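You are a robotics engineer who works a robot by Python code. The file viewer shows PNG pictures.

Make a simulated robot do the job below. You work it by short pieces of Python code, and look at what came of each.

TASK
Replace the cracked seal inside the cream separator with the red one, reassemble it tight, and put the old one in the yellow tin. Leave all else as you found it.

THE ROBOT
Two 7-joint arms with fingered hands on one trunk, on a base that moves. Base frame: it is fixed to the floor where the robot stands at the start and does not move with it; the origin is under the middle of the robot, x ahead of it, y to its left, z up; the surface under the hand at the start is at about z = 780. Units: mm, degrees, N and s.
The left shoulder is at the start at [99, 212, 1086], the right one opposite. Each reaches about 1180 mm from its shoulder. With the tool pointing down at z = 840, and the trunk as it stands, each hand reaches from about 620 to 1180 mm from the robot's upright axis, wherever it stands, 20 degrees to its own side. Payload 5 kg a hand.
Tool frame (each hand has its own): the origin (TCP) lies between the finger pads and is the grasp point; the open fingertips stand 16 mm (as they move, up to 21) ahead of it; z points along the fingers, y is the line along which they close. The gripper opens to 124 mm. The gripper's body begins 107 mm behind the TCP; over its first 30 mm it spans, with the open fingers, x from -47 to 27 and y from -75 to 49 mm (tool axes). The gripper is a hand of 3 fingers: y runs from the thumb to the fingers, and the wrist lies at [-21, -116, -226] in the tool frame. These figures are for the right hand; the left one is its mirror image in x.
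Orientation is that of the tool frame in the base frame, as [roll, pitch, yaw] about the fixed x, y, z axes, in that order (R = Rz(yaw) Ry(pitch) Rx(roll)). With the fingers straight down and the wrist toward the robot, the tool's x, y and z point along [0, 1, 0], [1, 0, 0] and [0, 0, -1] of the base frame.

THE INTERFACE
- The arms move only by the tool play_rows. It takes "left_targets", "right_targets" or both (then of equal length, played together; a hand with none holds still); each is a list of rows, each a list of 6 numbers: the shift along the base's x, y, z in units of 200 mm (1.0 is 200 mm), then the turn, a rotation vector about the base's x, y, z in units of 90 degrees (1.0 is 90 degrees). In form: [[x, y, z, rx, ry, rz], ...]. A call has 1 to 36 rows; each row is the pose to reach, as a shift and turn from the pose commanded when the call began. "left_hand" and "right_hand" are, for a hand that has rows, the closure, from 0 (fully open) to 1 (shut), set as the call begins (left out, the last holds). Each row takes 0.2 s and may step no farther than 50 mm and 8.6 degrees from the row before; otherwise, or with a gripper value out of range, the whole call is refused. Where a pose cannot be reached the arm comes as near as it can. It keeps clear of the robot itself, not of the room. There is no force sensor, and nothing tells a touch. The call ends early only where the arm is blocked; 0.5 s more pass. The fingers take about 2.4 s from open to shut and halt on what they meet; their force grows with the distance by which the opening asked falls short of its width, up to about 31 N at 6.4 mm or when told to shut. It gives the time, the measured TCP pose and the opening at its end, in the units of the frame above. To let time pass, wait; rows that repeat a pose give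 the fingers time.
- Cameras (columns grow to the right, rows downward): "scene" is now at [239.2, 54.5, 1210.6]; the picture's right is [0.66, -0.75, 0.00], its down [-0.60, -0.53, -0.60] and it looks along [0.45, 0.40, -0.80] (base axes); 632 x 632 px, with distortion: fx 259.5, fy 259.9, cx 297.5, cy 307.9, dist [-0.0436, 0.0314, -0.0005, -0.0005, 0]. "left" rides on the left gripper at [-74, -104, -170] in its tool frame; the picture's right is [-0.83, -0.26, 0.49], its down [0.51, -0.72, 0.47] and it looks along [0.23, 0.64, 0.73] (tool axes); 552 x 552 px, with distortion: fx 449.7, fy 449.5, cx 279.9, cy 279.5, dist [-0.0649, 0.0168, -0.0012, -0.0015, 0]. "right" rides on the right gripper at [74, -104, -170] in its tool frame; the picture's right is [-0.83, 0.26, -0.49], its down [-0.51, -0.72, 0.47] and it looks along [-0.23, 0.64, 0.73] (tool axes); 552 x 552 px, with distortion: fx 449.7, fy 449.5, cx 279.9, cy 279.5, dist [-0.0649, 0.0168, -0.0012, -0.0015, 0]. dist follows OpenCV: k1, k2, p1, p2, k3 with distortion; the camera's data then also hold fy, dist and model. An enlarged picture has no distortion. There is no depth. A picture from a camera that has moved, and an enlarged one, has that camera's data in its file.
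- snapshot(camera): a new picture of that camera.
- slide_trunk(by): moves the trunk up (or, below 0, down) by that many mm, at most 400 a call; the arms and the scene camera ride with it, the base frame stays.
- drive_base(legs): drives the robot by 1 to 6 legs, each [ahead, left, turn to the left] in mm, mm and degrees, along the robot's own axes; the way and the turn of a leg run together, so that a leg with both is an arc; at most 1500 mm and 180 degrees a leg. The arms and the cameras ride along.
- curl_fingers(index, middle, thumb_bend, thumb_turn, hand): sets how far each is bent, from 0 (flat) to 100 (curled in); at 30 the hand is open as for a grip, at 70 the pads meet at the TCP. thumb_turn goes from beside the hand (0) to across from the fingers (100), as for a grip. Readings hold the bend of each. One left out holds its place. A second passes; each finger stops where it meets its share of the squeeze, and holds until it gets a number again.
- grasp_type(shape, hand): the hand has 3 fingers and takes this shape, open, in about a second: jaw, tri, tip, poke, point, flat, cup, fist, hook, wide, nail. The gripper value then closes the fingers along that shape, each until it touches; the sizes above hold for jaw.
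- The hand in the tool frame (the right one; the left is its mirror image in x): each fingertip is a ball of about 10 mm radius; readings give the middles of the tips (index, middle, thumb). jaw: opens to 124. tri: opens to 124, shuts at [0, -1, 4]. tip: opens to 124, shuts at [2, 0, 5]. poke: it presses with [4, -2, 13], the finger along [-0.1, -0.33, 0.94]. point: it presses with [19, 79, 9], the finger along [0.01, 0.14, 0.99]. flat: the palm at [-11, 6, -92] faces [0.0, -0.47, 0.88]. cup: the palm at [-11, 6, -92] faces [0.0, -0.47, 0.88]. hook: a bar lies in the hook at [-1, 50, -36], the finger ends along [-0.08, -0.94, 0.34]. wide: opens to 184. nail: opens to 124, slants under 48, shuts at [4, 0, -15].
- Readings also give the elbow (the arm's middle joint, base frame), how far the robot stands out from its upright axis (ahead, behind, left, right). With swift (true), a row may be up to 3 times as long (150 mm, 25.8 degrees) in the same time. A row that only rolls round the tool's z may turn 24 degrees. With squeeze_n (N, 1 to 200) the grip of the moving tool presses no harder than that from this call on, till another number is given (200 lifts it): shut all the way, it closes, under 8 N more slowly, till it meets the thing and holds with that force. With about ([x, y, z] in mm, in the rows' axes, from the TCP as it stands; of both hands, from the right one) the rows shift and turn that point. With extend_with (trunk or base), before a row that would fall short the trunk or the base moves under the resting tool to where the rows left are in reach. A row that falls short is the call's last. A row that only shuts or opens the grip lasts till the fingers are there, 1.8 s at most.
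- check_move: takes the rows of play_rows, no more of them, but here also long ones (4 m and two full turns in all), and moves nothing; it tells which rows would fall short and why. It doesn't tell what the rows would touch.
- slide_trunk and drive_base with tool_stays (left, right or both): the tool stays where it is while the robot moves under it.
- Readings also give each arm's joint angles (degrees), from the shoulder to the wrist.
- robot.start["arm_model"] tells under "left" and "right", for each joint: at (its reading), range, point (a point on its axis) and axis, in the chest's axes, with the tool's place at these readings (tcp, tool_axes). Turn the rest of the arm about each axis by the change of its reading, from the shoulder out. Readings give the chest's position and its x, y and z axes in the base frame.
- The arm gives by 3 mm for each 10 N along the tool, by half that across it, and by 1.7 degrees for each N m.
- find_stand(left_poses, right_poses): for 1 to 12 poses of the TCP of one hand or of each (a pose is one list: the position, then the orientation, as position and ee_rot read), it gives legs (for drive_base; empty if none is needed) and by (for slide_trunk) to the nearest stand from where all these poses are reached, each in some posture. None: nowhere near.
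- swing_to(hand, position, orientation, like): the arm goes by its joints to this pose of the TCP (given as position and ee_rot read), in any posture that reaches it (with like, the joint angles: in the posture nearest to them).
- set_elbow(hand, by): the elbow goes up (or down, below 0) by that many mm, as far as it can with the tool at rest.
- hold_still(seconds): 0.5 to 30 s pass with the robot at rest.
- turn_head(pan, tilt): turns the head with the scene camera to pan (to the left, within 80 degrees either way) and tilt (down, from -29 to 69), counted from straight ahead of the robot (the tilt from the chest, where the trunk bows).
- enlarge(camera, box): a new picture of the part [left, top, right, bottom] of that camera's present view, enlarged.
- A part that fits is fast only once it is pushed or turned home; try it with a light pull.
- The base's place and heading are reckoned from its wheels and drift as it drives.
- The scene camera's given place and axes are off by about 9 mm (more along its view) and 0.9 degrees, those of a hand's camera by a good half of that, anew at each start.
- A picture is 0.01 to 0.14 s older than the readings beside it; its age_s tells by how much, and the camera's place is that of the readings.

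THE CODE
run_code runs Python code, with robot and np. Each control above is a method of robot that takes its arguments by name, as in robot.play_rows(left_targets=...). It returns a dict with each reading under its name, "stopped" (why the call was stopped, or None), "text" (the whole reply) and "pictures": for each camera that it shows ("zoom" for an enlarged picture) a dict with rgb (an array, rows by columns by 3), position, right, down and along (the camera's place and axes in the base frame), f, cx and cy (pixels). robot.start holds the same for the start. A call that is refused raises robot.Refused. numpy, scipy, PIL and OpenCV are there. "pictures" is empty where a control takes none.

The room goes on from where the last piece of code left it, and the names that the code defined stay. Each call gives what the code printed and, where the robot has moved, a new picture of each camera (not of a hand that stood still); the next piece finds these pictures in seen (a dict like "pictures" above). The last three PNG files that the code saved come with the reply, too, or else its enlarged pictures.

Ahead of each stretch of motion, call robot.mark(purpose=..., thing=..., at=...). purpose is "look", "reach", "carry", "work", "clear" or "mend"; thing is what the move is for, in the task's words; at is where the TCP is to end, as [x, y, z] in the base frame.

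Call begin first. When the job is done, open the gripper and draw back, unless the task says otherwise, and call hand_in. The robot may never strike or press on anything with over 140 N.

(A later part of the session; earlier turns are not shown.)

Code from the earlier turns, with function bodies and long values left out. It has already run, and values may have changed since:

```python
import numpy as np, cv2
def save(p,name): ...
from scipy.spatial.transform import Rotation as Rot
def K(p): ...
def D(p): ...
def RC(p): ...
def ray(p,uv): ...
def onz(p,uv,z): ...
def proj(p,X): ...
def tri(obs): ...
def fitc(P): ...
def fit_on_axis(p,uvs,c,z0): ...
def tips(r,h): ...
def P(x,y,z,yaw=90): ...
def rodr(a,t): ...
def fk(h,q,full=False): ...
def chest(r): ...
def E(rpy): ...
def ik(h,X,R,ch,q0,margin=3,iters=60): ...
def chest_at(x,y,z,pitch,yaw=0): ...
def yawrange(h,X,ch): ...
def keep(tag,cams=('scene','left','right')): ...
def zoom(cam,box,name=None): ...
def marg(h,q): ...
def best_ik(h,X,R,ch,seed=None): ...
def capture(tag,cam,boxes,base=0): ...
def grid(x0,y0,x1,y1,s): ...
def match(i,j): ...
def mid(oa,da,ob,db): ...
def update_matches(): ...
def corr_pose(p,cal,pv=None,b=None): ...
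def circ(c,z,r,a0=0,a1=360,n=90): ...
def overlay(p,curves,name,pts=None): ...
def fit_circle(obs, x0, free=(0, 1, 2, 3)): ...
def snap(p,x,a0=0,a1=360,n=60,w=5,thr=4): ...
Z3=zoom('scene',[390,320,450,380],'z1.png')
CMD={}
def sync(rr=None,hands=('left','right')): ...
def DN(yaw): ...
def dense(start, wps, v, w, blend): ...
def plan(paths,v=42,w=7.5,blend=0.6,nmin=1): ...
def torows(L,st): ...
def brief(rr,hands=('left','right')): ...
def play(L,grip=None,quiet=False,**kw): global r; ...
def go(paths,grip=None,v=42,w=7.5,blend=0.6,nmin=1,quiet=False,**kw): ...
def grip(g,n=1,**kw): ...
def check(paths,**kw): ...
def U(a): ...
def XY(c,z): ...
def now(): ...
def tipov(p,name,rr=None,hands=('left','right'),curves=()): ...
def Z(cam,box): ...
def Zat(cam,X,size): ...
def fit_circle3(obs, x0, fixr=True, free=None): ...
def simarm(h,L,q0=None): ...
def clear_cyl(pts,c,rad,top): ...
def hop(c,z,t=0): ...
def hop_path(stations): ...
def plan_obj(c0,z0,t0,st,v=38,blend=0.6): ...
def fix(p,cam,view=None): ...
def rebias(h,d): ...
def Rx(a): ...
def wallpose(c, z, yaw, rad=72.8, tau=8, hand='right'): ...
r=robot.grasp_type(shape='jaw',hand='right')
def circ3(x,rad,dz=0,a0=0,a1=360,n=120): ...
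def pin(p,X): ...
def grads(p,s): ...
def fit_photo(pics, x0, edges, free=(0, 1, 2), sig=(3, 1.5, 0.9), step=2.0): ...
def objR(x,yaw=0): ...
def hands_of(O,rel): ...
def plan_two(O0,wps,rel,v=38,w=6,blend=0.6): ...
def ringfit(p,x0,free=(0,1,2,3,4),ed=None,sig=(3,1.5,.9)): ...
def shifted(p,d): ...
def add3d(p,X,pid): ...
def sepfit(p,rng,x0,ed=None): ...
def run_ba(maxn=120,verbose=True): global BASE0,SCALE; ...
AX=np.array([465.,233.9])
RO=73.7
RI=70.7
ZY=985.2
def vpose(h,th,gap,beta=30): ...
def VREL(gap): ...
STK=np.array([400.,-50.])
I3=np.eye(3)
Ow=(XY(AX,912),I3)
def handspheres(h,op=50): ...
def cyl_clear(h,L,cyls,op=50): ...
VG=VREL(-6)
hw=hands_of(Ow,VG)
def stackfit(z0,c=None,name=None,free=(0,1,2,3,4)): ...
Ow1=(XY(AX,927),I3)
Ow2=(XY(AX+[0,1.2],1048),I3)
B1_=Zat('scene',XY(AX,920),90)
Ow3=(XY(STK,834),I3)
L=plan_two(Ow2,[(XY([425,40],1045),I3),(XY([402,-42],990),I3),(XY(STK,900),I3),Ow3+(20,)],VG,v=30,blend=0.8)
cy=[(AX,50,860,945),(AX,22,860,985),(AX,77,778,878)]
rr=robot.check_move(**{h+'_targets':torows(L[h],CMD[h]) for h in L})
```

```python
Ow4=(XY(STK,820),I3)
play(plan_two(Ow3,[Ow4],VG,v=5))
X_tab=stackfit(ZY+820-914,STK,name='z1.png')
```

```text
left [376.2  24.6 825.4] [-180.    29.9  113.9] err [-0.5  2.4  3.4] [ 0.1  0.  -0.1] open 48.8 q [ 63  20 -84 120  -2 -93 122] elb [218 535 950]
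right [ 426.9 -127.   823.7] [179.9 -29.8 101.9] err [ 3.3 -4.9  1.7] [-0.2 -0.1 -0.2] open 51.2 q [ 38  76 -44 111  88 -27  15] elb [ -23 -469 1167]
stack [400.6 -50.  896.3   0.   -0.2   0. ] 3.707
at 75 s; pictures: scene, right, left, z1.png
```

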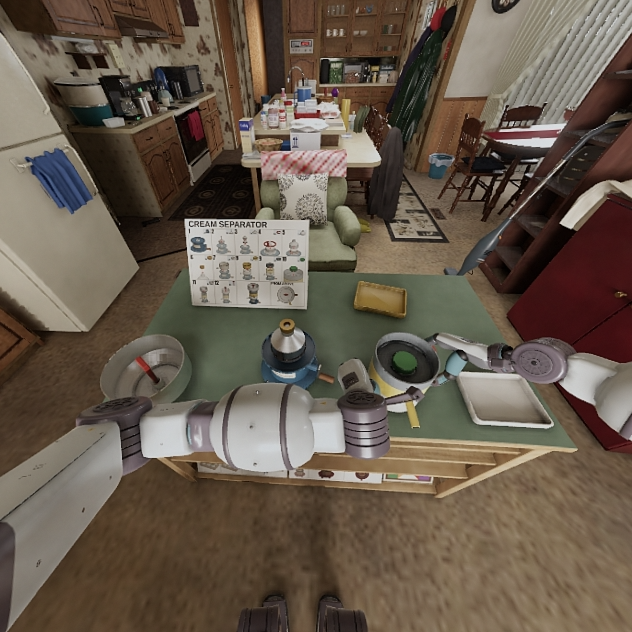

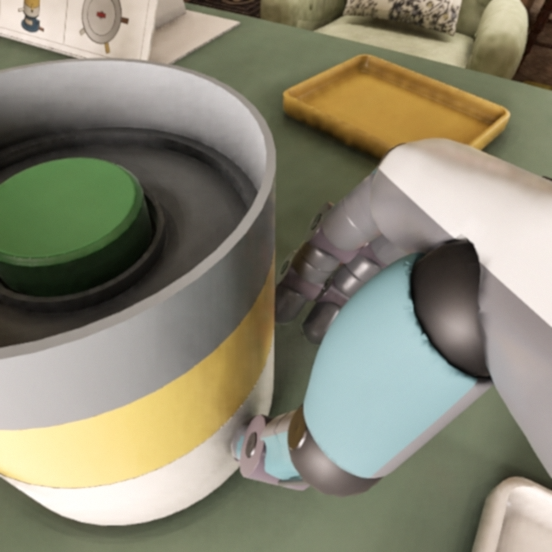

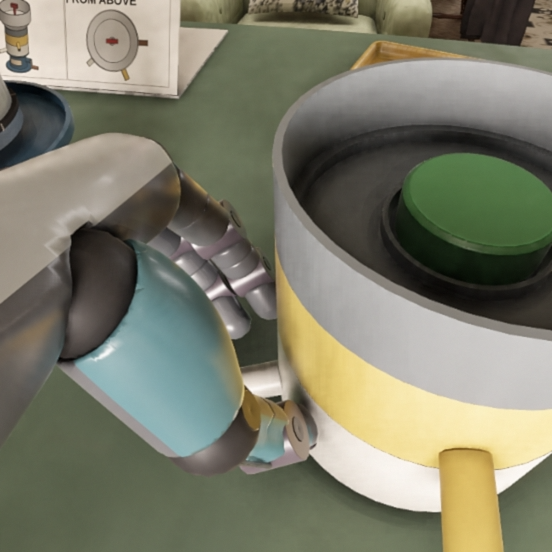

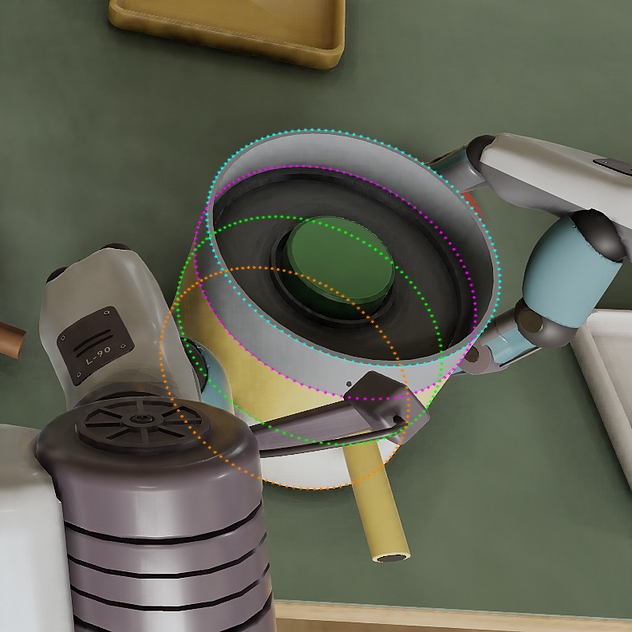

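```python
BW=Zat('scene',XY(AX,925),70);save(BW,'z1.png')
BN=Zat('scene',XY(AX,965),44);save(BN,'z2.png')
```

```text
at 75 s; pictures: z1.png, z2.png
```

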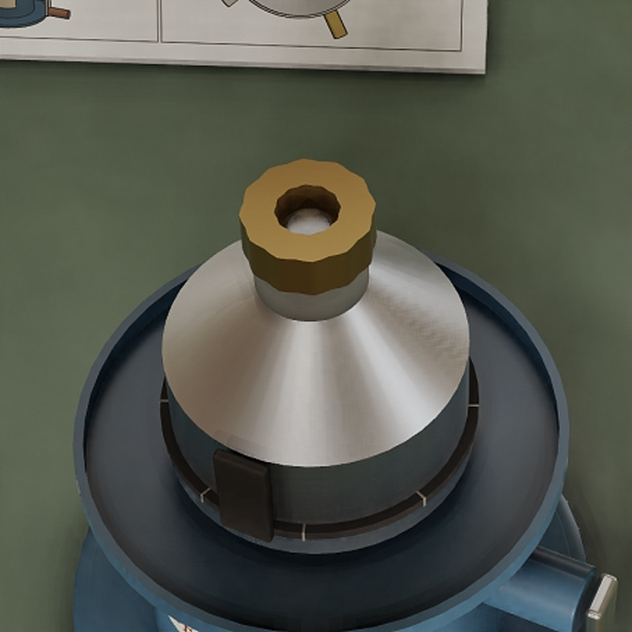

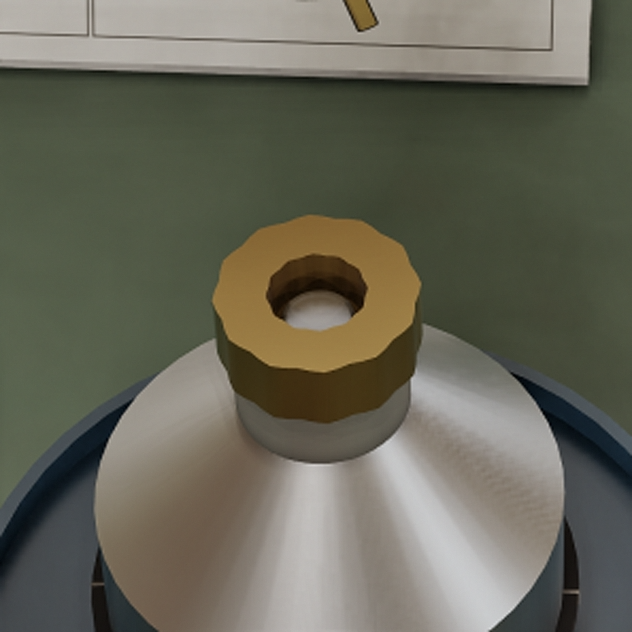

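```python
def axfit(p,uv,z0,c=None):
    x,f=fit_on_axis(p,uv,AX if c is None else c,z0);return x,np.round(np.abs(f).max(),1)
print('nut top',axfit(BN,[(213,300),(222,264),(243,240),(272,222),(310,214),(358,219),(400,245),(421,285),(411,325),(378,357),(323,372),(268,365),(227,337)],975))
print('nut hole',axfit(BN,[(266,295),(282,264),(315,254),(350,262),(368,290),(352,320),(320,330),(285,323)],975))
print('nut bot',axfit(BN,[(233,388),(272,416),(327,423),(380,407),(410,378)],960))
print('neck bot',axfit(BN,[(238,415),(270,450),(322,463),(375,450),(408,412)],950))
print('shoulder',axfit(BW,[(162,345),(180,285),(215,257),(420,252),(455,290),(469,345),(450,405),(390,452),(310,467),(200,425),(172,388)],915))
print('hood bot',axfit(BW,[(172,420),(195,470),(300,523),(350,521),(410,495),(452,450),(467,410)],890))
print('seal out',axfit(BW,[(161,402),(175,460),(203,497),(303,534),(360,529),(423,501),(465,455),(480,405)],888))
print('bowl bot',axfit(BW,[(215,525),(260,547),(320,553),(400,535),(450,492)],875))
print('plate',axfit(BW,[(74,450),(90,365),(150,295),(480,283),(545,345),(569,430),(550,520),(490,590),(400,630),(130,570),(88,515)],876))
print('plate in',axfit(BW,[(85,450),(100,368),(155,303),(475,290),(536,350),(558,430),(540,515),(483,582),(400,618),(138,563),(98,510)],876))
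print('stud',axfit(BN,[(285,312),(297,296),(318,290),(340,296),(353,313)],965))
for z in (915,918,921):print(z,[onz(BW,u,z)[:2]-AX for u in [(214,457),(266,470),(218,448),(269,461)]])
for z in (884,887,890):print(z,[onz(BW,u,z)[:2]-AX for u in [(221,526),(269,542)]])
Z3f=fix(Z3,'scene',3)
x,s=fit_photo([Z3f],[525,-175,784],[(47.5,0),(39.3,0)],(0,1,2),sig=(12,6,3,1.5));print(x,s)
print(fit_circle([(Z3f,[(160,270),(200,207),(275,187),(370,208),(455,275),(492,355),(470,420),(380,447),(290,430),(220,385)])],[525,-175,784,48],free=(0,1,3)))
print(fit_circle([(Z3f,[(200,243),(275,208),(370,233),(440,295),(463,355),(440,405),(370,423),(290,407),(220,358)])],[525,-175,784,40],free=(0,1,3)))
```

```text
nut top (array([972. ,  18.4]), np.float64(0.5))
nut hole (array([972.1,   9. ]), np.float64(0.5))
nut bot (array([957.6,  17.9]), np.float64(0.3))
neck bot (array([943.9,  15.9]), np.float64(0.4))
shoulder (array([915.5,  43.9]), np.float64(1.2))
hood bot (array([887.4,  43.4]), np.float64(0.5))
seal out (array([887. ,  46.8]), np.float64(0.8))
bowl bot (array([876.6,  46.5]), np.float64(0.4))
plate (array([874. ,  73.9]), np.float64(1.5))
plate in (array([873.9,  70.6]), np.float64(1.3))
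stud (array([965.3,   6.2]), np.float64(0.5))
915 [array([-40. ,  26.3]), array([-44.3,  11.8]), array([-37. ,  25.3]), array([-41.4,  11.1])]
918 [array([-42.1,  25.9]), array([-46.4,  11.5]), array([-39.2,  25. ]), array([-43.5,  10.8])]
921 [array([-44.2,  25.6]), array([-48.5,  11.3]), array([-41.3,  24.7]), array([-45.6,  10.6])]
884 [array([-41.8,  26.4]), array([-47.1,  12.6])]
887 [array([-43.8,  26.1]), array([-49.1,  12.3])]
890 [array([-45.8,  25.7]), array([-51. ,  12.1])]
[ 526.5 -173.7  776.2    0.     0.     0. ] 1.681
(array([ 520.9, -169.7,  784. ,   46.7]), 0.2291110714979112)
(array([ 520.6, -169.1,  784. ,   38.5]), 0.49265580175733703)
at 75 s; pictures: none, as the robot has not moved
```

```python
NUTOFF=np.array([2.2,0.8,4.8])
def nutpose(yaw,z=965.,c=None):
    R=DN(yaw);return (XY(AX if c is None else c,z)-R@NUTOFF,R)
rel_open=hands_of((XY(STK,823),I3),VREL(16))
rel_up=hands_of((XY(STK,935),I3),VREL(40))
WAITR=(np.array([590.,-10,1010]),DN(140))
for y0 in (-90,-110,-130):
    P5={'left':[rel_open['left']+(10,),rel_up['left'],(np.array([410,170,1040]),DN(70)@E([0,-10,0])),nutpose(-10,1030),nutpose(y0,1010)],'right':[rel_open['right']+(10,),rel_up['right'],(np.array([520,-130,1010]),DN(120)),WAITR]}
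    L5=plan(P5)
    turn=[nutpose(y) for y in np.arange(y0,181,10)]
    s1=simarm('left',L5['left']+turn);n=len(L5['left'])
    print(y0,n,'maxerr',max(e for q,e,p in s1[:n]))
    for (q,e,p),y in list(zip(s1[n:],np.arange(y0,181,10)))[::3]: print(y,q,round(e,1),p[3])
    ii=list(range(0,n,5))+[n-1]
    rows=torows([L5['left'][i] for i in ii]+turn[::3],CMD['left'])
    print(robot.check_move(left_targets=rows)['text'])
```

```text
-90 35 maxerr 0.09385637286698265
-90 [  94.4   25.4  -77.5   88.7  108.6 -110.7 -111.2] 0.0 [ 337.8  583.7 1170.6]
-60 [ 91.6  31.4 -73.7  92.6 110.4 -96.1 -88.1] 0.0 [ 312.3  630.  1158.9]
-30 [ 89.   38.4 -71.6 100.3 106.1 -79.2 -63.1] 0.0 [ 278.5  680.5 1153.5]
0 [ 87.8  44.7 -72.3 109.9  92.9 -63.6 -31.6] 0.1 [ 246.   722.3 1158.5]
30 [ 87.5  47.8 -74.2 119.1  68.9 -58.9   9.8] 0.1 [ 229.   741.4 1162.3]
60 [ 85.3  45.5 -73.7 125.4  46.2 -72.4  48.6] 0.0 [ 235.7  726.8 1144.4]
90 [ 83.7  38.5 -73.4 126.7  34.7 -95.   77.7] 0.0 [ 263.   681.1 1119.2]
120 [  90.4   31.6  -80.8  122.5   38.4 -113.   108.8] 0.1 [ 307.8  630.  1146.3]
150 [ 109.1   24.7 -100.   114.3   64.4 -113.   147.9] 0.0 [ 357.   578.  1269.2]
180 [ 113.2   20.4 -103.8  103.2   84.1 -113.   170. ] 16.6 [ 368.9  544.1 1299.2]
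left hand would fall short: row 7, 8, 9, 10, 13, 14, 15, 16, 17, 18 (row 7: joint 6, 7 at its end (1 is at the shoulder); short by 3.0 mm and 124.0 degrees; another posture of the arm reaches the last pose; with extend_with the robot looks for a place from which the rows are in reach)
left fingertips at the last pose, as now bent (base frame): [[476.0, 266.0, 965.0], [453.0, 267.0, 965.0], [469.0, 197.0, 966.0]]
-110 38 maxerr 0.1356261453963058
-110 [ 103.9   23.1  -91.2   88.9  110.6 -110.7 -129.6] 0.0 [ 358.3  564.3 1233.3]
-80 [ 101.9   28.3  -88.1   89.5  116.7  -98.8 -106.8] 0.0 [ 340.6  604.9 1222.2]
-50 [100.3  35.2 -86.3  94.8 117.3 -82.7 -83.6] 0.0 [ 312.5  656.3 1216.7]
-20 [100.1  42.4 -87.  103.4 110.8 -64.4 -56.6] 0.0 [ 279.   705.8 1221.7]
10 [102.8  47.7 -91.8 113.2  92.3 -49.1 -18.5] 0.1 [ 253.1  739.3 1240.8]
40 [103.5  48.8 -93.8 121.7  62.2 -51.2  30.7] 0.1 [ 246.6  746.6 1244.5]
70 [100.5  45.1 -91.5 126.5  44.  -71.2  68.5] 0.0 [ 265.   723.1 1224.3]
100 [ 98.5  37.5 -89.7 125.9  40.3 -94.9  96.8] 0.0 [ 299.3  672.9 1204.1]
130 [  99.3   29.7  -90.1  120.1   47.8 -113.   124.3] 0.0 [ 332.   615.4 1202.9]
160 [ 111.5   22.7 -102.4  111.1   71.7 -113.   157.5] 0.0 [ 363.2  562.1 1286.5]
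left hand would fall short: row 8, 9, 10, 11, 12, 15, 16, 17, 18, 19 (row 8: joint 6, 7 at its end (1 is at the shoulder); short by 2.0 mm and 88.0 degrees; another posture of the arm reaches the last pose; with extend_with the robot looks for a place from which the rows are in reach)
left fingertips at the last pose, as now bent (base frame): [[486.0, 261.0, 965.0], [465.0, 270.0, 965.0], [456.0, 198.0, 966.0]]
-130 40 maxerr 0.1779778701592572
-130 [ 110.7   20.3 -100.8   91.3  108.3 -110.6 -147. ] 0.0 [ 369.   542.9 1280.8]
-100 [ 108.7   24.2  -98.    88.5  117.8 -102.4 -124.4] 0.0 [ 358.5  573.5 1267.5]
-70 [ 107.4   30.3  -96.1   90.8  122.7  -88.9 -102.1] 0.0 [ 338.1  620.4 1260. ]
-40 [107.2  37.5 -96.   97.4 121.9 -71.3 -78.4] 0.0 [ 308.1  673.1 1260.8]
-10 [109.8  44.  -99.9 106.6 112.7 -51.9 -48.5] 0.1 [ 276.9  716.8 1277.1]
20 [ 116.6   46.9 -109.1  116.2   86.9  -37.6   -1. ] 0.5 [ 260.2  735.8 1314.2]
50 [ 114.9   46.6 -107.5  123.8   54.2  -49.3   51.6] 0.1 [ 262.1  734.1 1304.4]
80 [ 111.3   41.7 -103.7  126.9   43.6  -72.9   85.6] 0.0 [ 288.9  702.2 1284.5]
110 [ 108.7   34.  -100.7  124.4   46.7  -95.5  112.4] 0.0 [ 323.8  648.3 1267.7]
140 [ 105.2   27.2  -96.1  117.3   56.4 -113.   137. ] 0.0 [ 347.2  596.5 1242.2]
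170 [ 112.9   21.1 -103.8  107.8   78.5 -113.   166.2] 0.0 [ 367.3  549.5 1296.9]
left hand would fall short: row 7, 8, 9, 10, 11, 12, 13, 16, 17, 18, 19, 20 (row 7: joint 6, 7 at its end (1 is at the shoulder); short by 3.0 mm and 122.0 degrees; another posture of the arm reaches the last pose; with extend_with the robot looks for a place from which the rows are in reach)
left fingertips at the last pose, as now bent (base frame): [[481.0, 264.0, 965.0], [459.0, 269.0, 965.0], [462.0, 197.0, 966.0]]
at 75 s; pictures: scene
```

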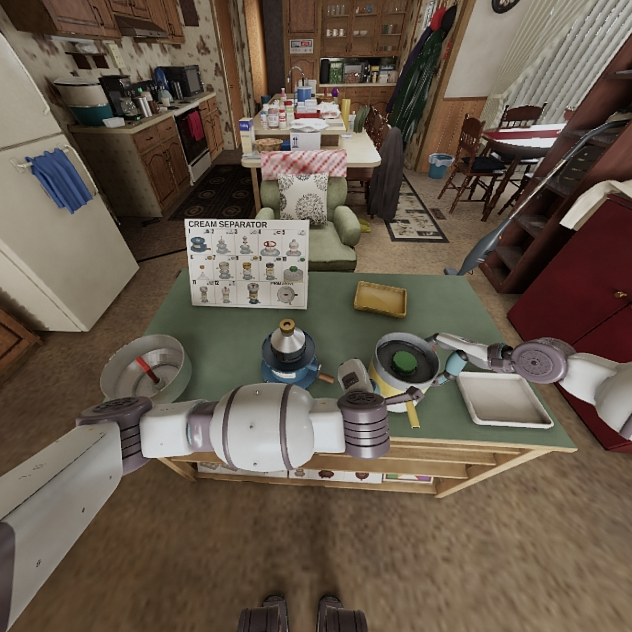

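```python
def torows(L,st):
    out=[];prev=np.zeros(3)
    for X,R in L:
        v=np.degrees(Rot.from_matrix(R@st[1].T).as_rotvec());a_=np.linalg.norm(v)
        if a_>1e-6:
            c=[v,v*(a_-360)/a_];v=min(c,key=lambda t:np.linalg.norm(t-prev))
        prev=v;out.append(list(map(float,np.r_[(X-st[0])/200,v/90])))
    return out
y0=-110
P5={'left':[rel_open['left']+(10,),rel_up['left'],(np.array([410,170,1045]),DN(70)@E([0,-10,0])),nutpose(-10,1035),nutpose(y0,1005)],'right':[rel_open['right']+(10,),rel_up['right'],(np.array([520,-130,1010]),DN(120)),WAITR]}
L5=plan(P5,w=8.2);n=len(L5['left']);print(n)
turn=[nutpose(y) for y in np.arange(y0,141,10)]
ii=list(range(0,n,3))+[n-1]
print(robot.check_move(left_targets=torows([L5['left'][i] for i in ii]+turn[::2],CMD['left']))['text'])
print(robot.check_move(**{h+'_targets':torows(L5[h][:36],CMD[h]) for h in L5})['text'])
cy=[(AX,48,860,945),(AX,19,860,973),(AX,77,778,878),(STK,RO,778,930)]
for h in L5: print(h,cyl_clear(h,L5[h],cy))
```

```text
35
every row is in reach
left fingertips at the last pose, as now bent (base frame): [[497.0, 247.0, 965.0], [483.0, 265.0, 965.0], [440.0, 208.0, 966.0]]
every row is in reach
left fingertips at the last pose, as now bent (base frame): [[438.0, 254.0, 1005.0], [429.0, 233.0, 1005.0], [500.0, 224.0, 1006.0]]
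right fingertips at the last pose, as now bent (base frame): [[606.0, 20.0, 1005.0], [624.0, 6.0, 1005.0], [568.0, -38.0, 1006.0]]
left [-3, 4, 13, 21, 30, 40, 57, 63, 63, 64, 67, 68, 68, 67, 66, 64, 59, 56, 54, 54, 54, 54, 51, 49, 46, 44, 42, 39, 37, 35, 33, 30, 28, 26, 26]
right [-5, -2, 1, 5, 8, 12, 15, 18, 22, 25, 28, 31, 34, 36, 37, 37, 39, 42, 46, 51, 57, 63, 70, 76, 83, 85, 84, 85, 86, 89, 92, 97, 103, 109, 111]
at 75 s; pictures: scene
```

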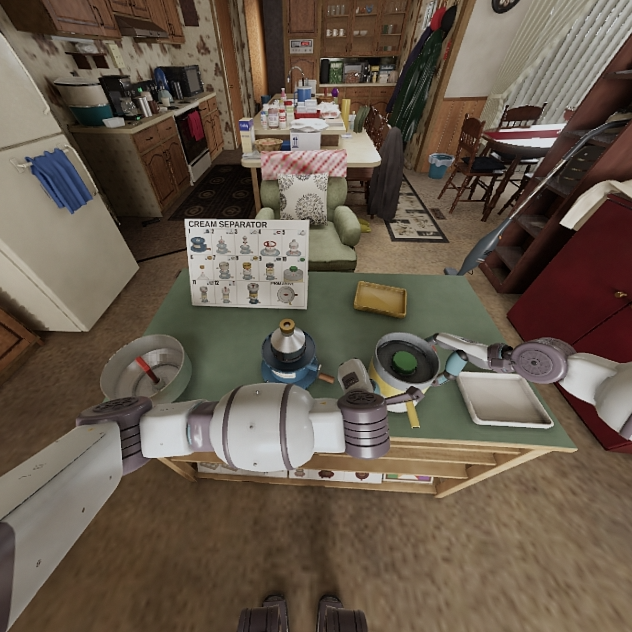

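```python
robot.mark(purpose='clear',thing='white spout ring with the rings on it',at=list(map(float,rel_open['right'][0])))
go({h:[rel_open[h]] for h in rel_open},v=10,quiet=True)
P5={h:w[1:] for h,w in P5.items()}
robot.mark(purpose='reach',thing='brass nut',at=list(map(float,nutpose(y0)[0])))
play(plan(P5,w=8.2),grip={'left':0.5,'right':0.5})
X_tab=stackfit(896.3,STK,free=(0,1,2))
N1=Zat('scene',XY(AX,960),90);tipov(N1,'z1.png',hands=['left'],curves=[circ(AX,972,18.4)])
N2=Zat('left',XY(AX,960),240);tipov(N2,'z2.png',hands=['left'],curves=[circ(AX,972,18.4),circ(AX,915.5,44)])
```

```text
left [ 468.3  235.3 1009.4] [ 179.7    0.1 -110.2] err [ 1.8 -0.4 -0.4] [ 0.2  0.2 -0.2] open 59.5 q [ 115   22 -102   89  120 -105 -133] elb [ 362  558 1317]
right [ 589.8  -13.2 1008.1] [180.   -0.3 140. ] err [-0.2 -3.2 -1.9] [ 0.2  0.2 -0. ] open 59.9 q [ 74  50 -46 102  76 -70 -11] elb [ 183 -363 1117]
stack [400.5 -49.6 896.5   0.    0.    0. ] 3.975
at 83 s; pictures: scene, right, left, z1.png, z2.png
```

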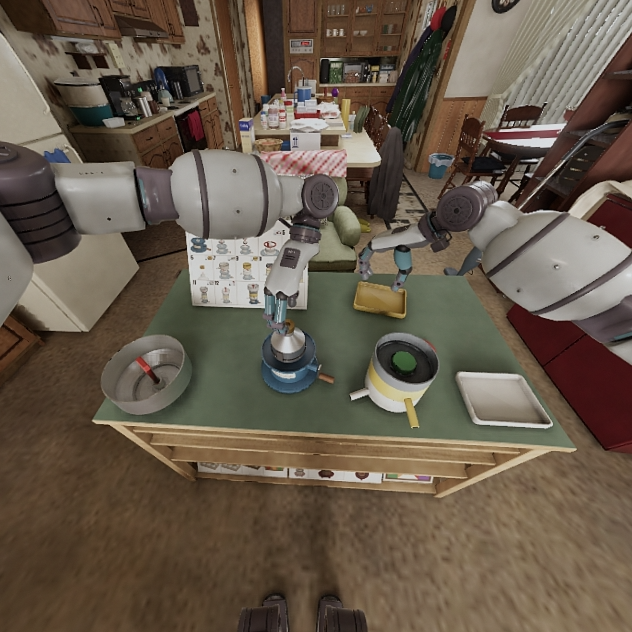

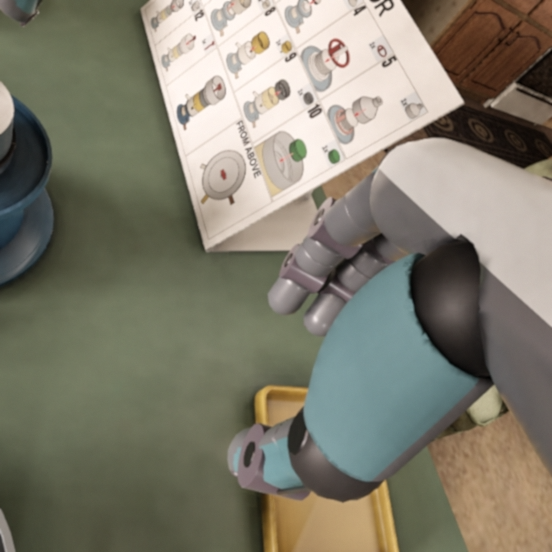

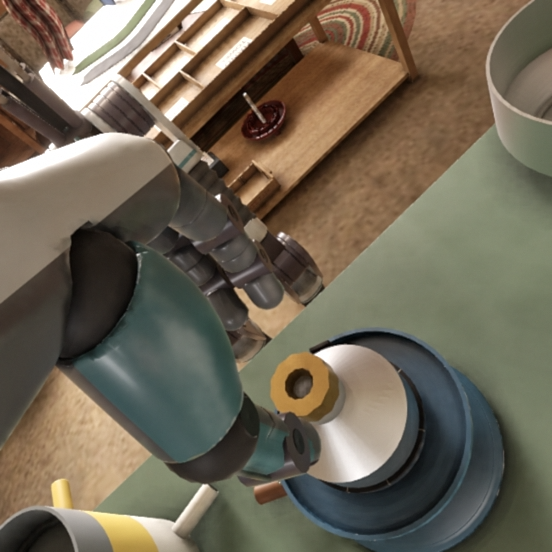

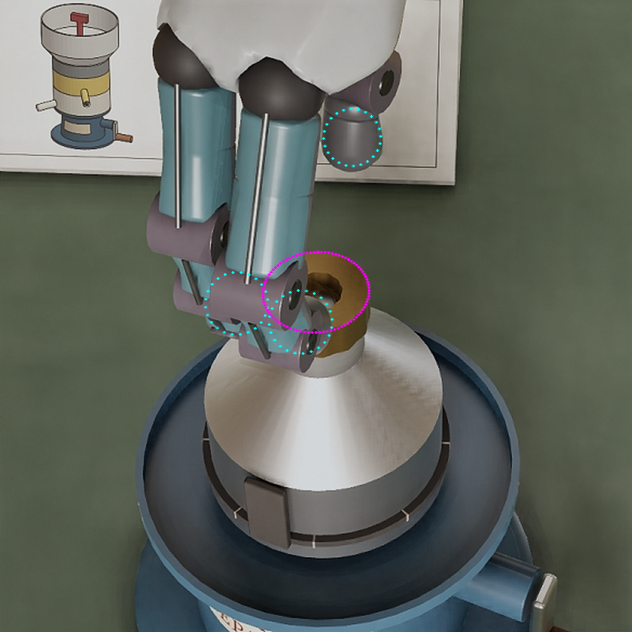

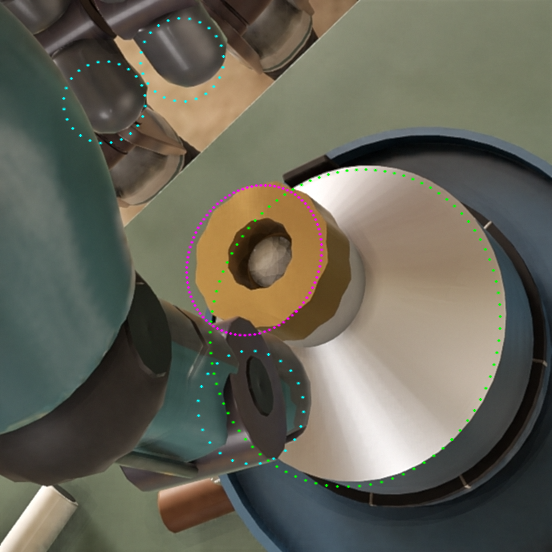

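```python
capture('n','right',grid(130,0,480,260,175),base=1)['r']=r
for p in (N1,N2):
    print(fit_photo([p],[*AX,915.5],[(44,0),(18.2,56.5),(9,56.5),(73.9,-41.2),(70.6,-41.2)],(0,1),sig=(3,1.5,.9)))
rebias('left',[0.8,0,0]);rebias('right',[0,-1.5,-1])
robot.mark(purpose='reach',thing='brass nut',at=list(map(float,nutpose(y0)[0])))
go({'left':[nutpose(y0)]},v=16)
grip({'left':1},squeeze_n=200)
print(r['left_fingertips'])
N1=Zat('scene',XY(AX,920),100);save(N1,'z1.png')
def turn(ya,yb,za=965,zb=965,step=8.,c=None):
    n=int(np.ceil(abs(yb-ya)/step))+1;t=np.linspace(0,1,n+1)[1:]
    w_=np.ones(n);w_[0]=w_[-1]=0.5;s=np.cumsum(w_)/w_.sum()
    return {'left':[nutpose(ya+(yb-ya)*k,za+(zb-za)*k,c) for k in s]}
robot.mark(purpose='work',thing='brass nut',at=list(map(float,nutpose(130)[0])))
play(turn(y0,y0+60,965,965.6,step=7))
print(r['left_fingertips'])
N3=Zat('scene',XY(AX,920),100);save(N3,'z2.png')
```

```text
(array([465.4, 233.8, 915.5,   0. ,   0. ,   0. ]), np.float64(4.96))
(array([465.4, 235.9, 915.5,   0. ,   0. ,   0. ]), np.float64(4.081))
left [467.2 235.2 969.8] [ 179.8    0.1 -110.1] err [ 0.7 -0.5  0. ] [ 0.2  0.2 -0.1] open 59.5 q [ 113   22 -104   89  118 -103 -133] elb [ 368  556 1297]
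left [466.7 235.3 969.4] [ 179.8    0.1 -110.1] err [ 0.2 -0.4 -0.4] [ 0.2  0.2 -0.1] open 29.6 q [ 113   22 -104   89  118 -103 -133] elb [ 368  556 1297]
[[-8.2, 22.2, 4.4], [16.0, 20.3, 5.0], [-0.3, -29.6, 2.8]]
left [464.9 234.1 970.1] [-179.9    0.   -50.2] err [ 0.7 -2.  -0.3] [ 0.1 -0.1 -0.2] open 24.0 q [ 111   34 -102   94  126  -75  -89] elb [ 322  651 1287]
[[-10.3, 20.5, 4.8], [16.0, 19.4, 4.5], [-1.5, -26.2, 3.0]]
at 89 s; pictures: scene, left, z1.png, z2.png
```

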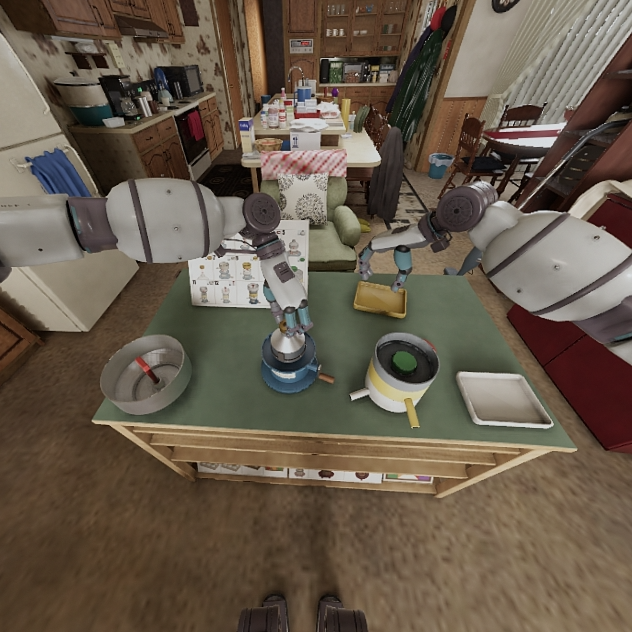

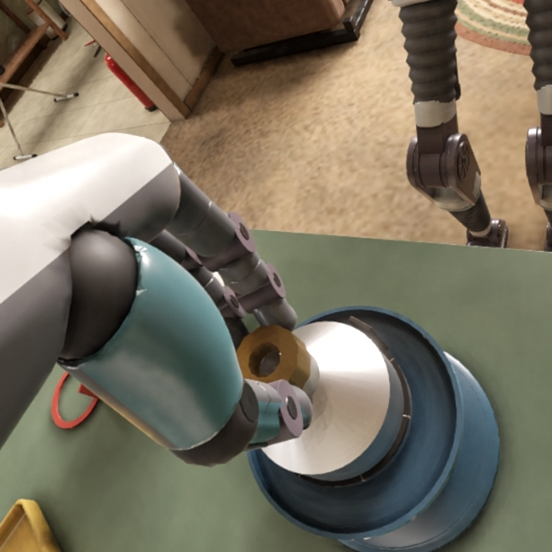

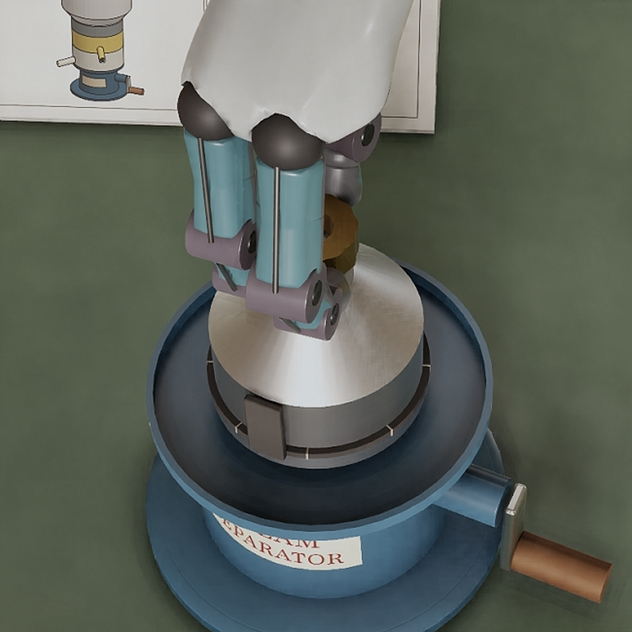

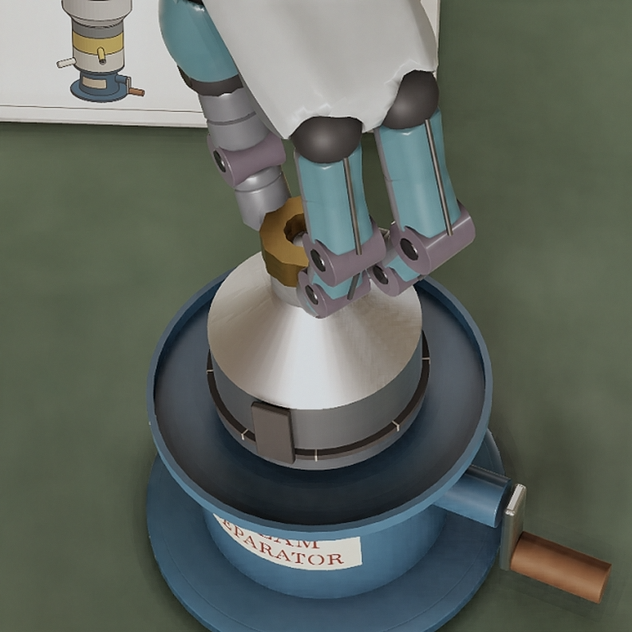

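```python
NA=Z('left',[220,300,340,420]);save(NA,'z1.png')
def nutfit(p,x0,free=(0,1,2)): return fit_photo([p],x0,[(18.0,0),(8.8,0)],free,sig=(4,2,1))
def hoodfit(p,x0=None,free=(0,1,2)): return fit_photo([p],[*AX,915.5] if x0 is None else x0,[(44,0),(73.9,-41.2),(70.6,-41.2)],free,sig=(4,2,1))
play(turn(-50,140,965.6,967.6))
print(r['left_fingertips'])
NB=Z('left',[220,300,340,420]);save(NB,'z2.png')
N3=Zat('scene',XY(AX,935),80);overlay(N3,[circ(AX,972,18.4),circ(AX,957.6,18.2,100,260),circ(AX,915.5,44)],'z3.png')
```

```text
left [467.8 230.8 972.9] [-180.     0.1  140.1] err [ 1.6 -1.1  0.5] [-0.1 -0.1  0.1] open 23.0 q [ 117   25 -108  117   65 -103  143] elb [ 353  583 1327]
[[-10.3, 20.5, 4.8], [17.0, 19.8, 3.7], [-0.7, -25.0, 3.7]]
at 94 s; pictures: scene, left, z1.png, z2.png, z3.png
```

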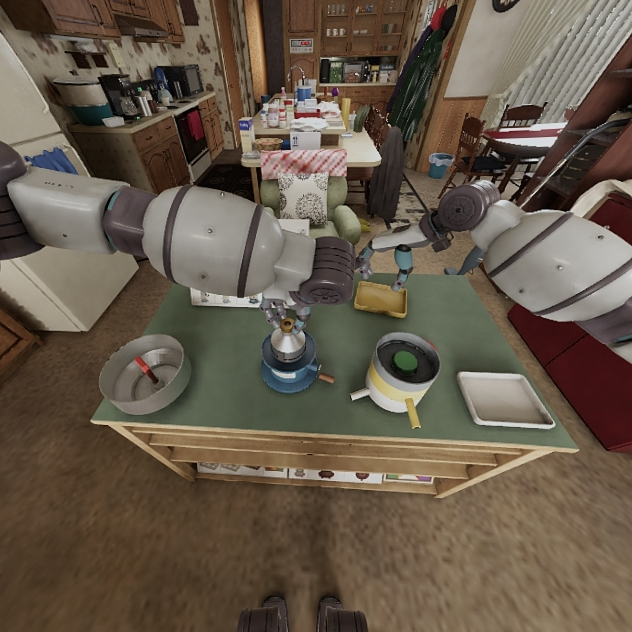

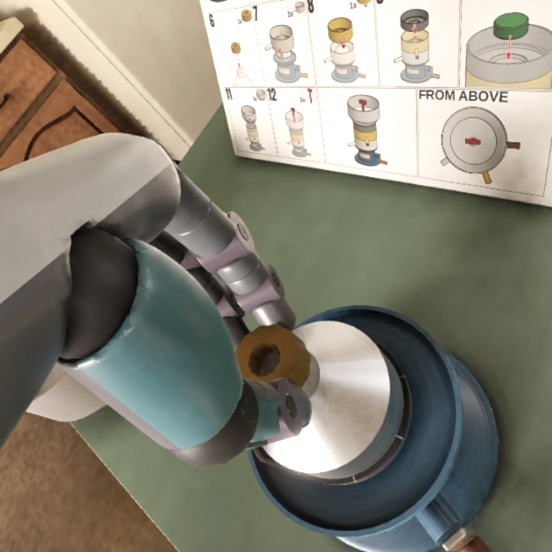

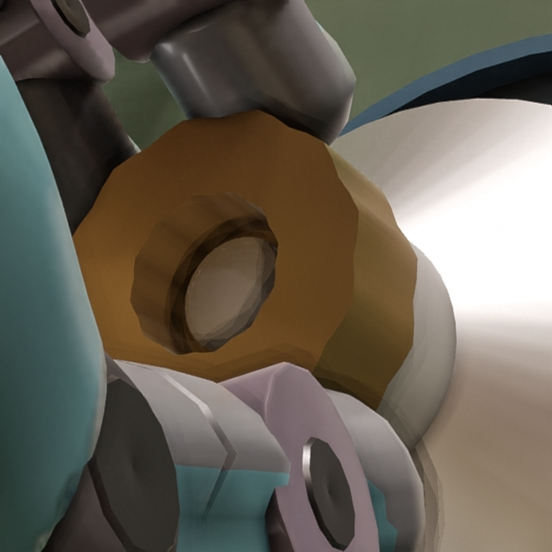

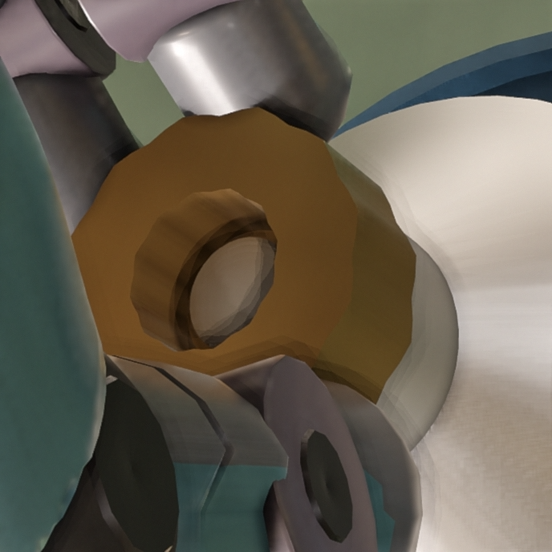

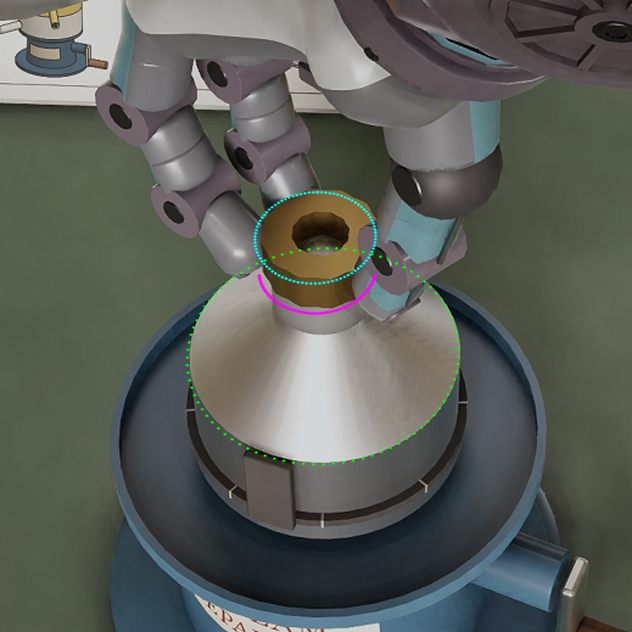

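```python
def nutrise(p):
    xh,s=fit_photo([p],[*AX,915.5],[(44,0,(90,270)),(73.9,-41.2,(80,280)),(70.6,-41.2,(80,280))],(1,2),sig=(3,1.5,.9))
    xs,s1=fit_photo([p],xh[:3],[(44,0,(90,270))],(1,2),sig=(1.5,.9))
    xp,s1=fit_photo([p],xh[:3],[(73.9,-41.2,(80,280)),(70.6,-41.2,(80,280))],(1,2),sig=(1.5,.9))
    xn,s2=fit_photo([p],xh[:3]+[0,0,58],[(18,0),(8.8,0)],(1,2),sig=(3,1.5,.9))
    return xs[:3],xp[:3],xn[:3],'nut-hood',round(xn[2]-xs[2],2),'hood-plate',round(xs[2]-xp[2],2)
print(nutrise(BW));print(nutrise(N3))
N4=Zat('scene',XY(AX,960),44);save(N4,'z1.png')
```

```text
(array([465. , 233.6, 916.2]), array([465. , 233.7, 916.4]), array([465. , 233.6, 972.1]), 'nut-hood', np.float64(55.92), 'hood-plate', np.float64(-0.14))
(array([465. , 233. , 916.5]), array([465. , 233.7, 916.7]), array([465. , 232.3, 973.7]), 'nut-hood', np.float64(57.19), 'hood-plate', np.float64(-0.2))
at 94 s; pictures: z1.png
```

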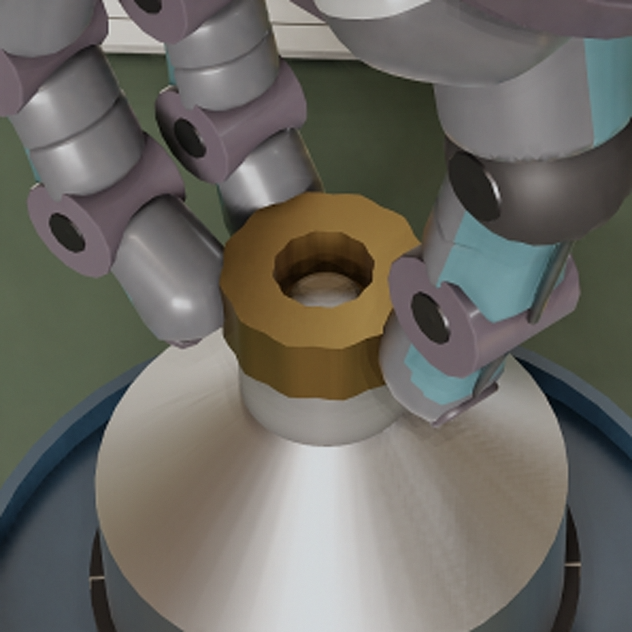

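```python
robot.mark(purpose='work',thing='brass nut',at=list(map(float,nutpose(140,969)[0])))
grip({'left':0.52},quiet=True)
try: play(turn(140,-110,967.4,966.6,step=18))
except robot.Refused as e:
    print('refused',e)
    X0=CMD['left'][0];L={'left':[(X0,R) for X,R in turn(140,-110,step=18)['left']]+[nutpose(-110,966.6)]};play(L)
grip({'left':1});print(r['left_fingertips'])
play(turn(-110,140,966.8,970.0))
print(r['left_fingertips'])
N3=Zat('scene',XY(AX,935),80);print(nutrise(N3));save(N3,'z1.png')
NB=Z('left',[220,300,340,420]);save(NB,'z2.png')
```

```text
left [465.  235.1 970.9] [ 179.6   -0.2 -110. ] err [-1.5 -0.6 -0.5] [-0.1  0.4 -0. ] open 59.7 q [ 114   22 -106   89  120 -101 -134] elb [ 370  554 1309]
left [466.4 233.5 972.5] [ 179.8    0.1 -109.9] err [-0.1 -2.2  1.1] [0.2 0.2 0.1] open 28.5 q [ 114   22 -106   89  120 -101 -134] elb [ 366  550 1306]
[[-7.9, 22.0, 3.9], [16.5, 20.5, 5.5], [0.5, -25.5, 2.5]]
left [466.2 231.3 974.2] [180.   -0.2 139.9] err [ 0.  -0.6 -0.6] [ 0.1  0.2 -0.1] open 23.4 q [ 117   25 -108  117   64 -103  143] elb [ 354  580 1328]
[[-10.0, 22.0, 3.4], [15.8, 19.1, 4.5], [-0.8, -24.8, 3.1]]
(array([465., 233., 916.]), array([465. , 233.9, 916.9]), array([465. , 232.1, 974.2]), 'nut-hood', np.float64(58.24), 'hood-plate', np.float64(-0.89))
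at 109 s; pictures: scene, z1.png, z2.png
```

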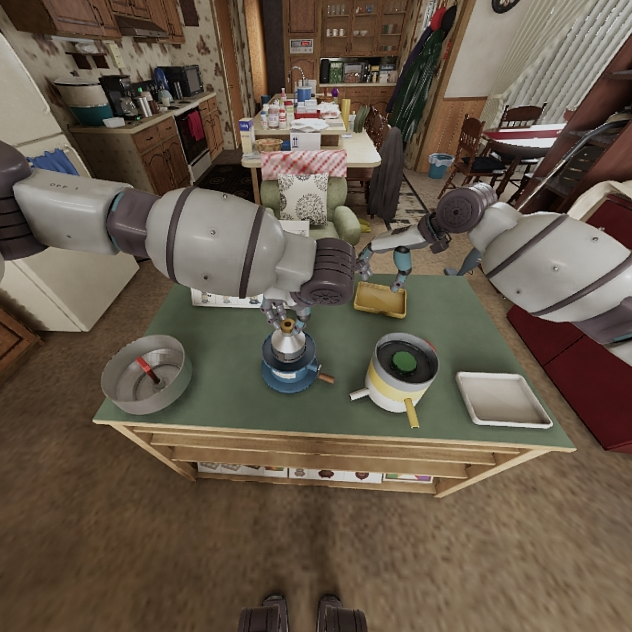

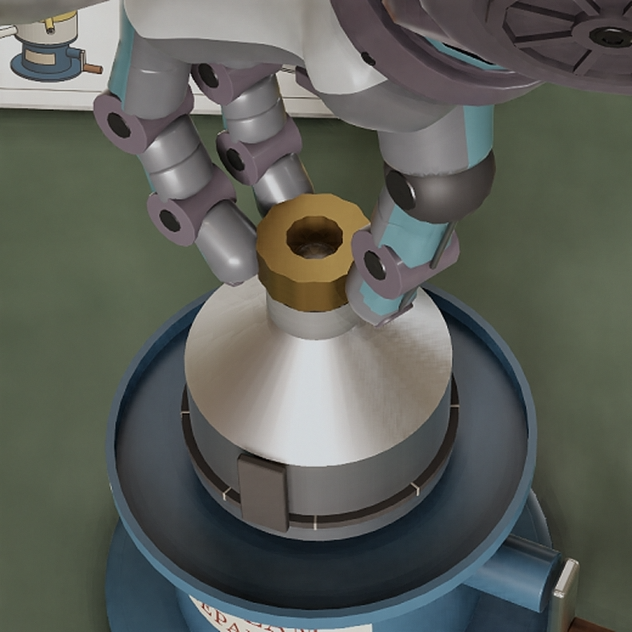

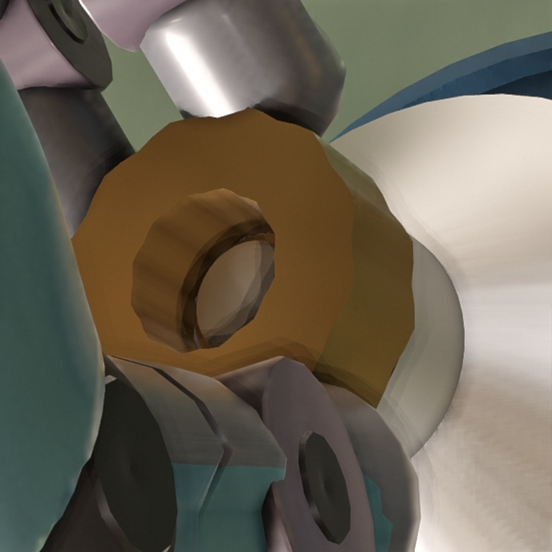

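```python
go({'left':[nutpose(140,976)]},v=3)
N3=Zat('scene',XY(AX,935),80);save(N3,'z1.png')
print(fit_photo([N3],[*AX,916.5],[(44,0,(90,270))],(1,2),sig=(5,3,1.5,.9)),fit_photo([N3],[*AX,979],[(18,0),(8.8,0)],(1,2),sig=(5,3,1.5,.9)))
NB=Z('left',[220,300,340,420]);save(NB,'z2.png')
```

```text
left [465.5 231.1 980.1] [179.7  -0.1 139.9] err [-0.7 -0.8 -0.7] [ 0.3 -0.1 -0.1] open 23.4 q [ 117   25 -108  117   65 -104  143] elb [ 353  579 1330]
(array([465. , 232.7, 922.2,   0. ,   0. ,   0. ]), np.float64(0.718)) (array([465. , 231.7, 980.4,   0. ,   0. ,   0. ]), np.float64(2.749))
at 111 s; pictures: scene, left, z1.png, z2.png
```

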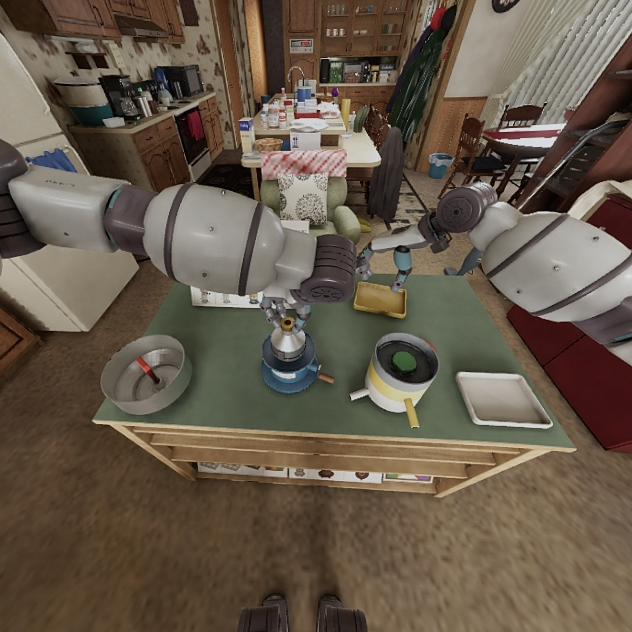

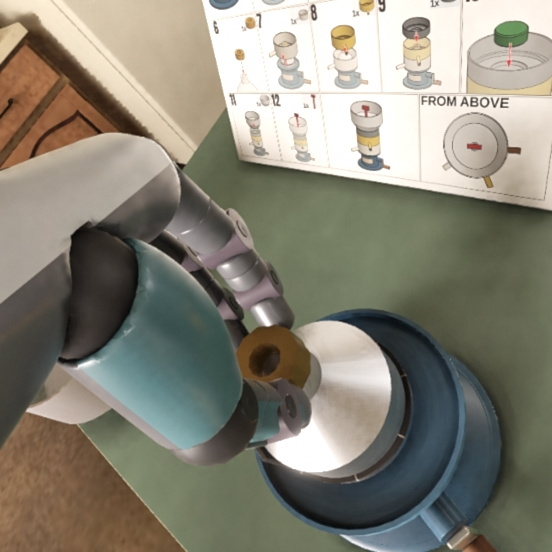

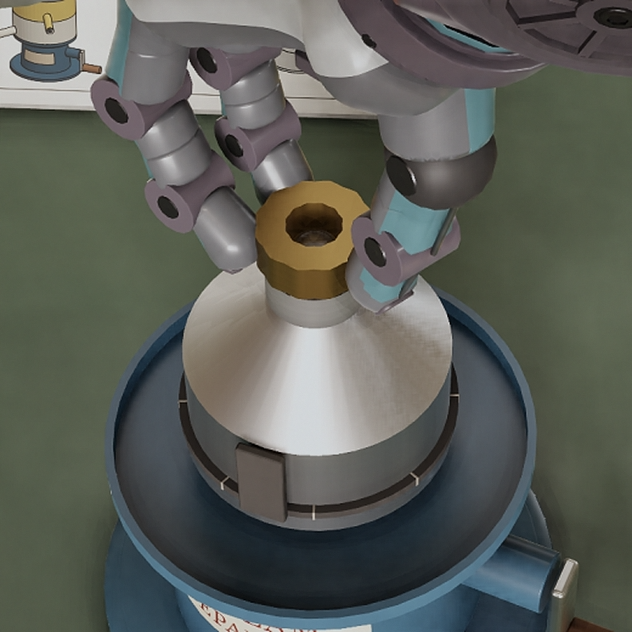

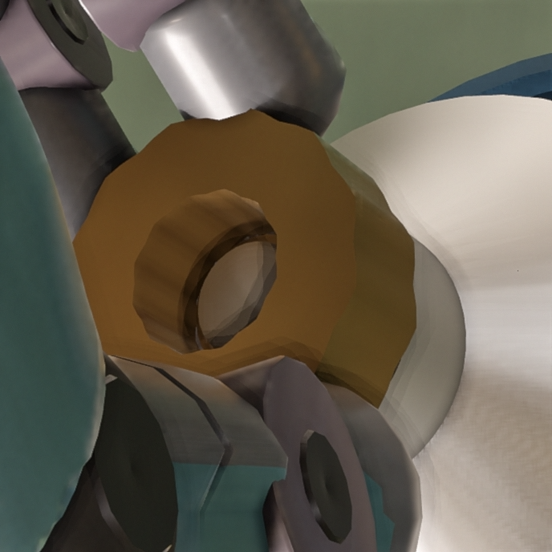

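```python
go({'left':[nutpose(140,969.3)]},v=3,quiet=True)
grip({'left':0.52},quiet=True)
N3=Zat('scene',XY(AX,935),80);print(nutrise(N3))
play(turn(140,-110,969.3,967.6,step=18),quiet=True)
grip({'left':1});print(r['left_fingertips'])
play(turn(-110,140,967.8,971.8))
print(r['left_fingertips'])
N3=Zat('scene',XY(AX,935),80);print(nutrise(N3));save(N3,'z1.png')
NB=Z('left',[220,300,340,420]);save(NB,'z2.png')
```

```text
(array([465. , 233.8, 916.5]), array([465. , 233.7, 916.8]), array([465. , 233.7, 975. ]), 'nut-hood', np.float64(58.53), 'hood-plate', np.float64(-0.33))
left [465.6 235.2 972.8] [-180.    -0.3 -109.7] err [-0.9 -0.5  0.4] [-0.3  0.1  0.3] open 24.8 q [ 116   21 -108   89  121 -100 -135] elb [ 369  552 1317]
[[-10.0, 21.8, 5.2], [15.7, 20.2, 4.6], [-0.5, -26.0, 2.6]]
left [466.  231.9 975.4] [179.7   0.  140. ] err [-0.2  0.  -1.2] [ 0.2 -0.2  0. ] open 23.8 q [ 118   25 -109  118   65 -103  143] elb [ 357  577 1332]
[[-9.3, 22.8, 4.9], [15.0, 19.5, 4.7], [0.1, -25.2, 3.3]]
(array([465. , 232.6, 915.9]), array([465. , 233.8, 916.6]), array([465. , 231.5, 975.9]), 'nut-hood', np.float64(60.02), 'hood-plate', np.float64(-0.7))
at 127 s; pictures: scene, left, z1.png, z2.png
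```

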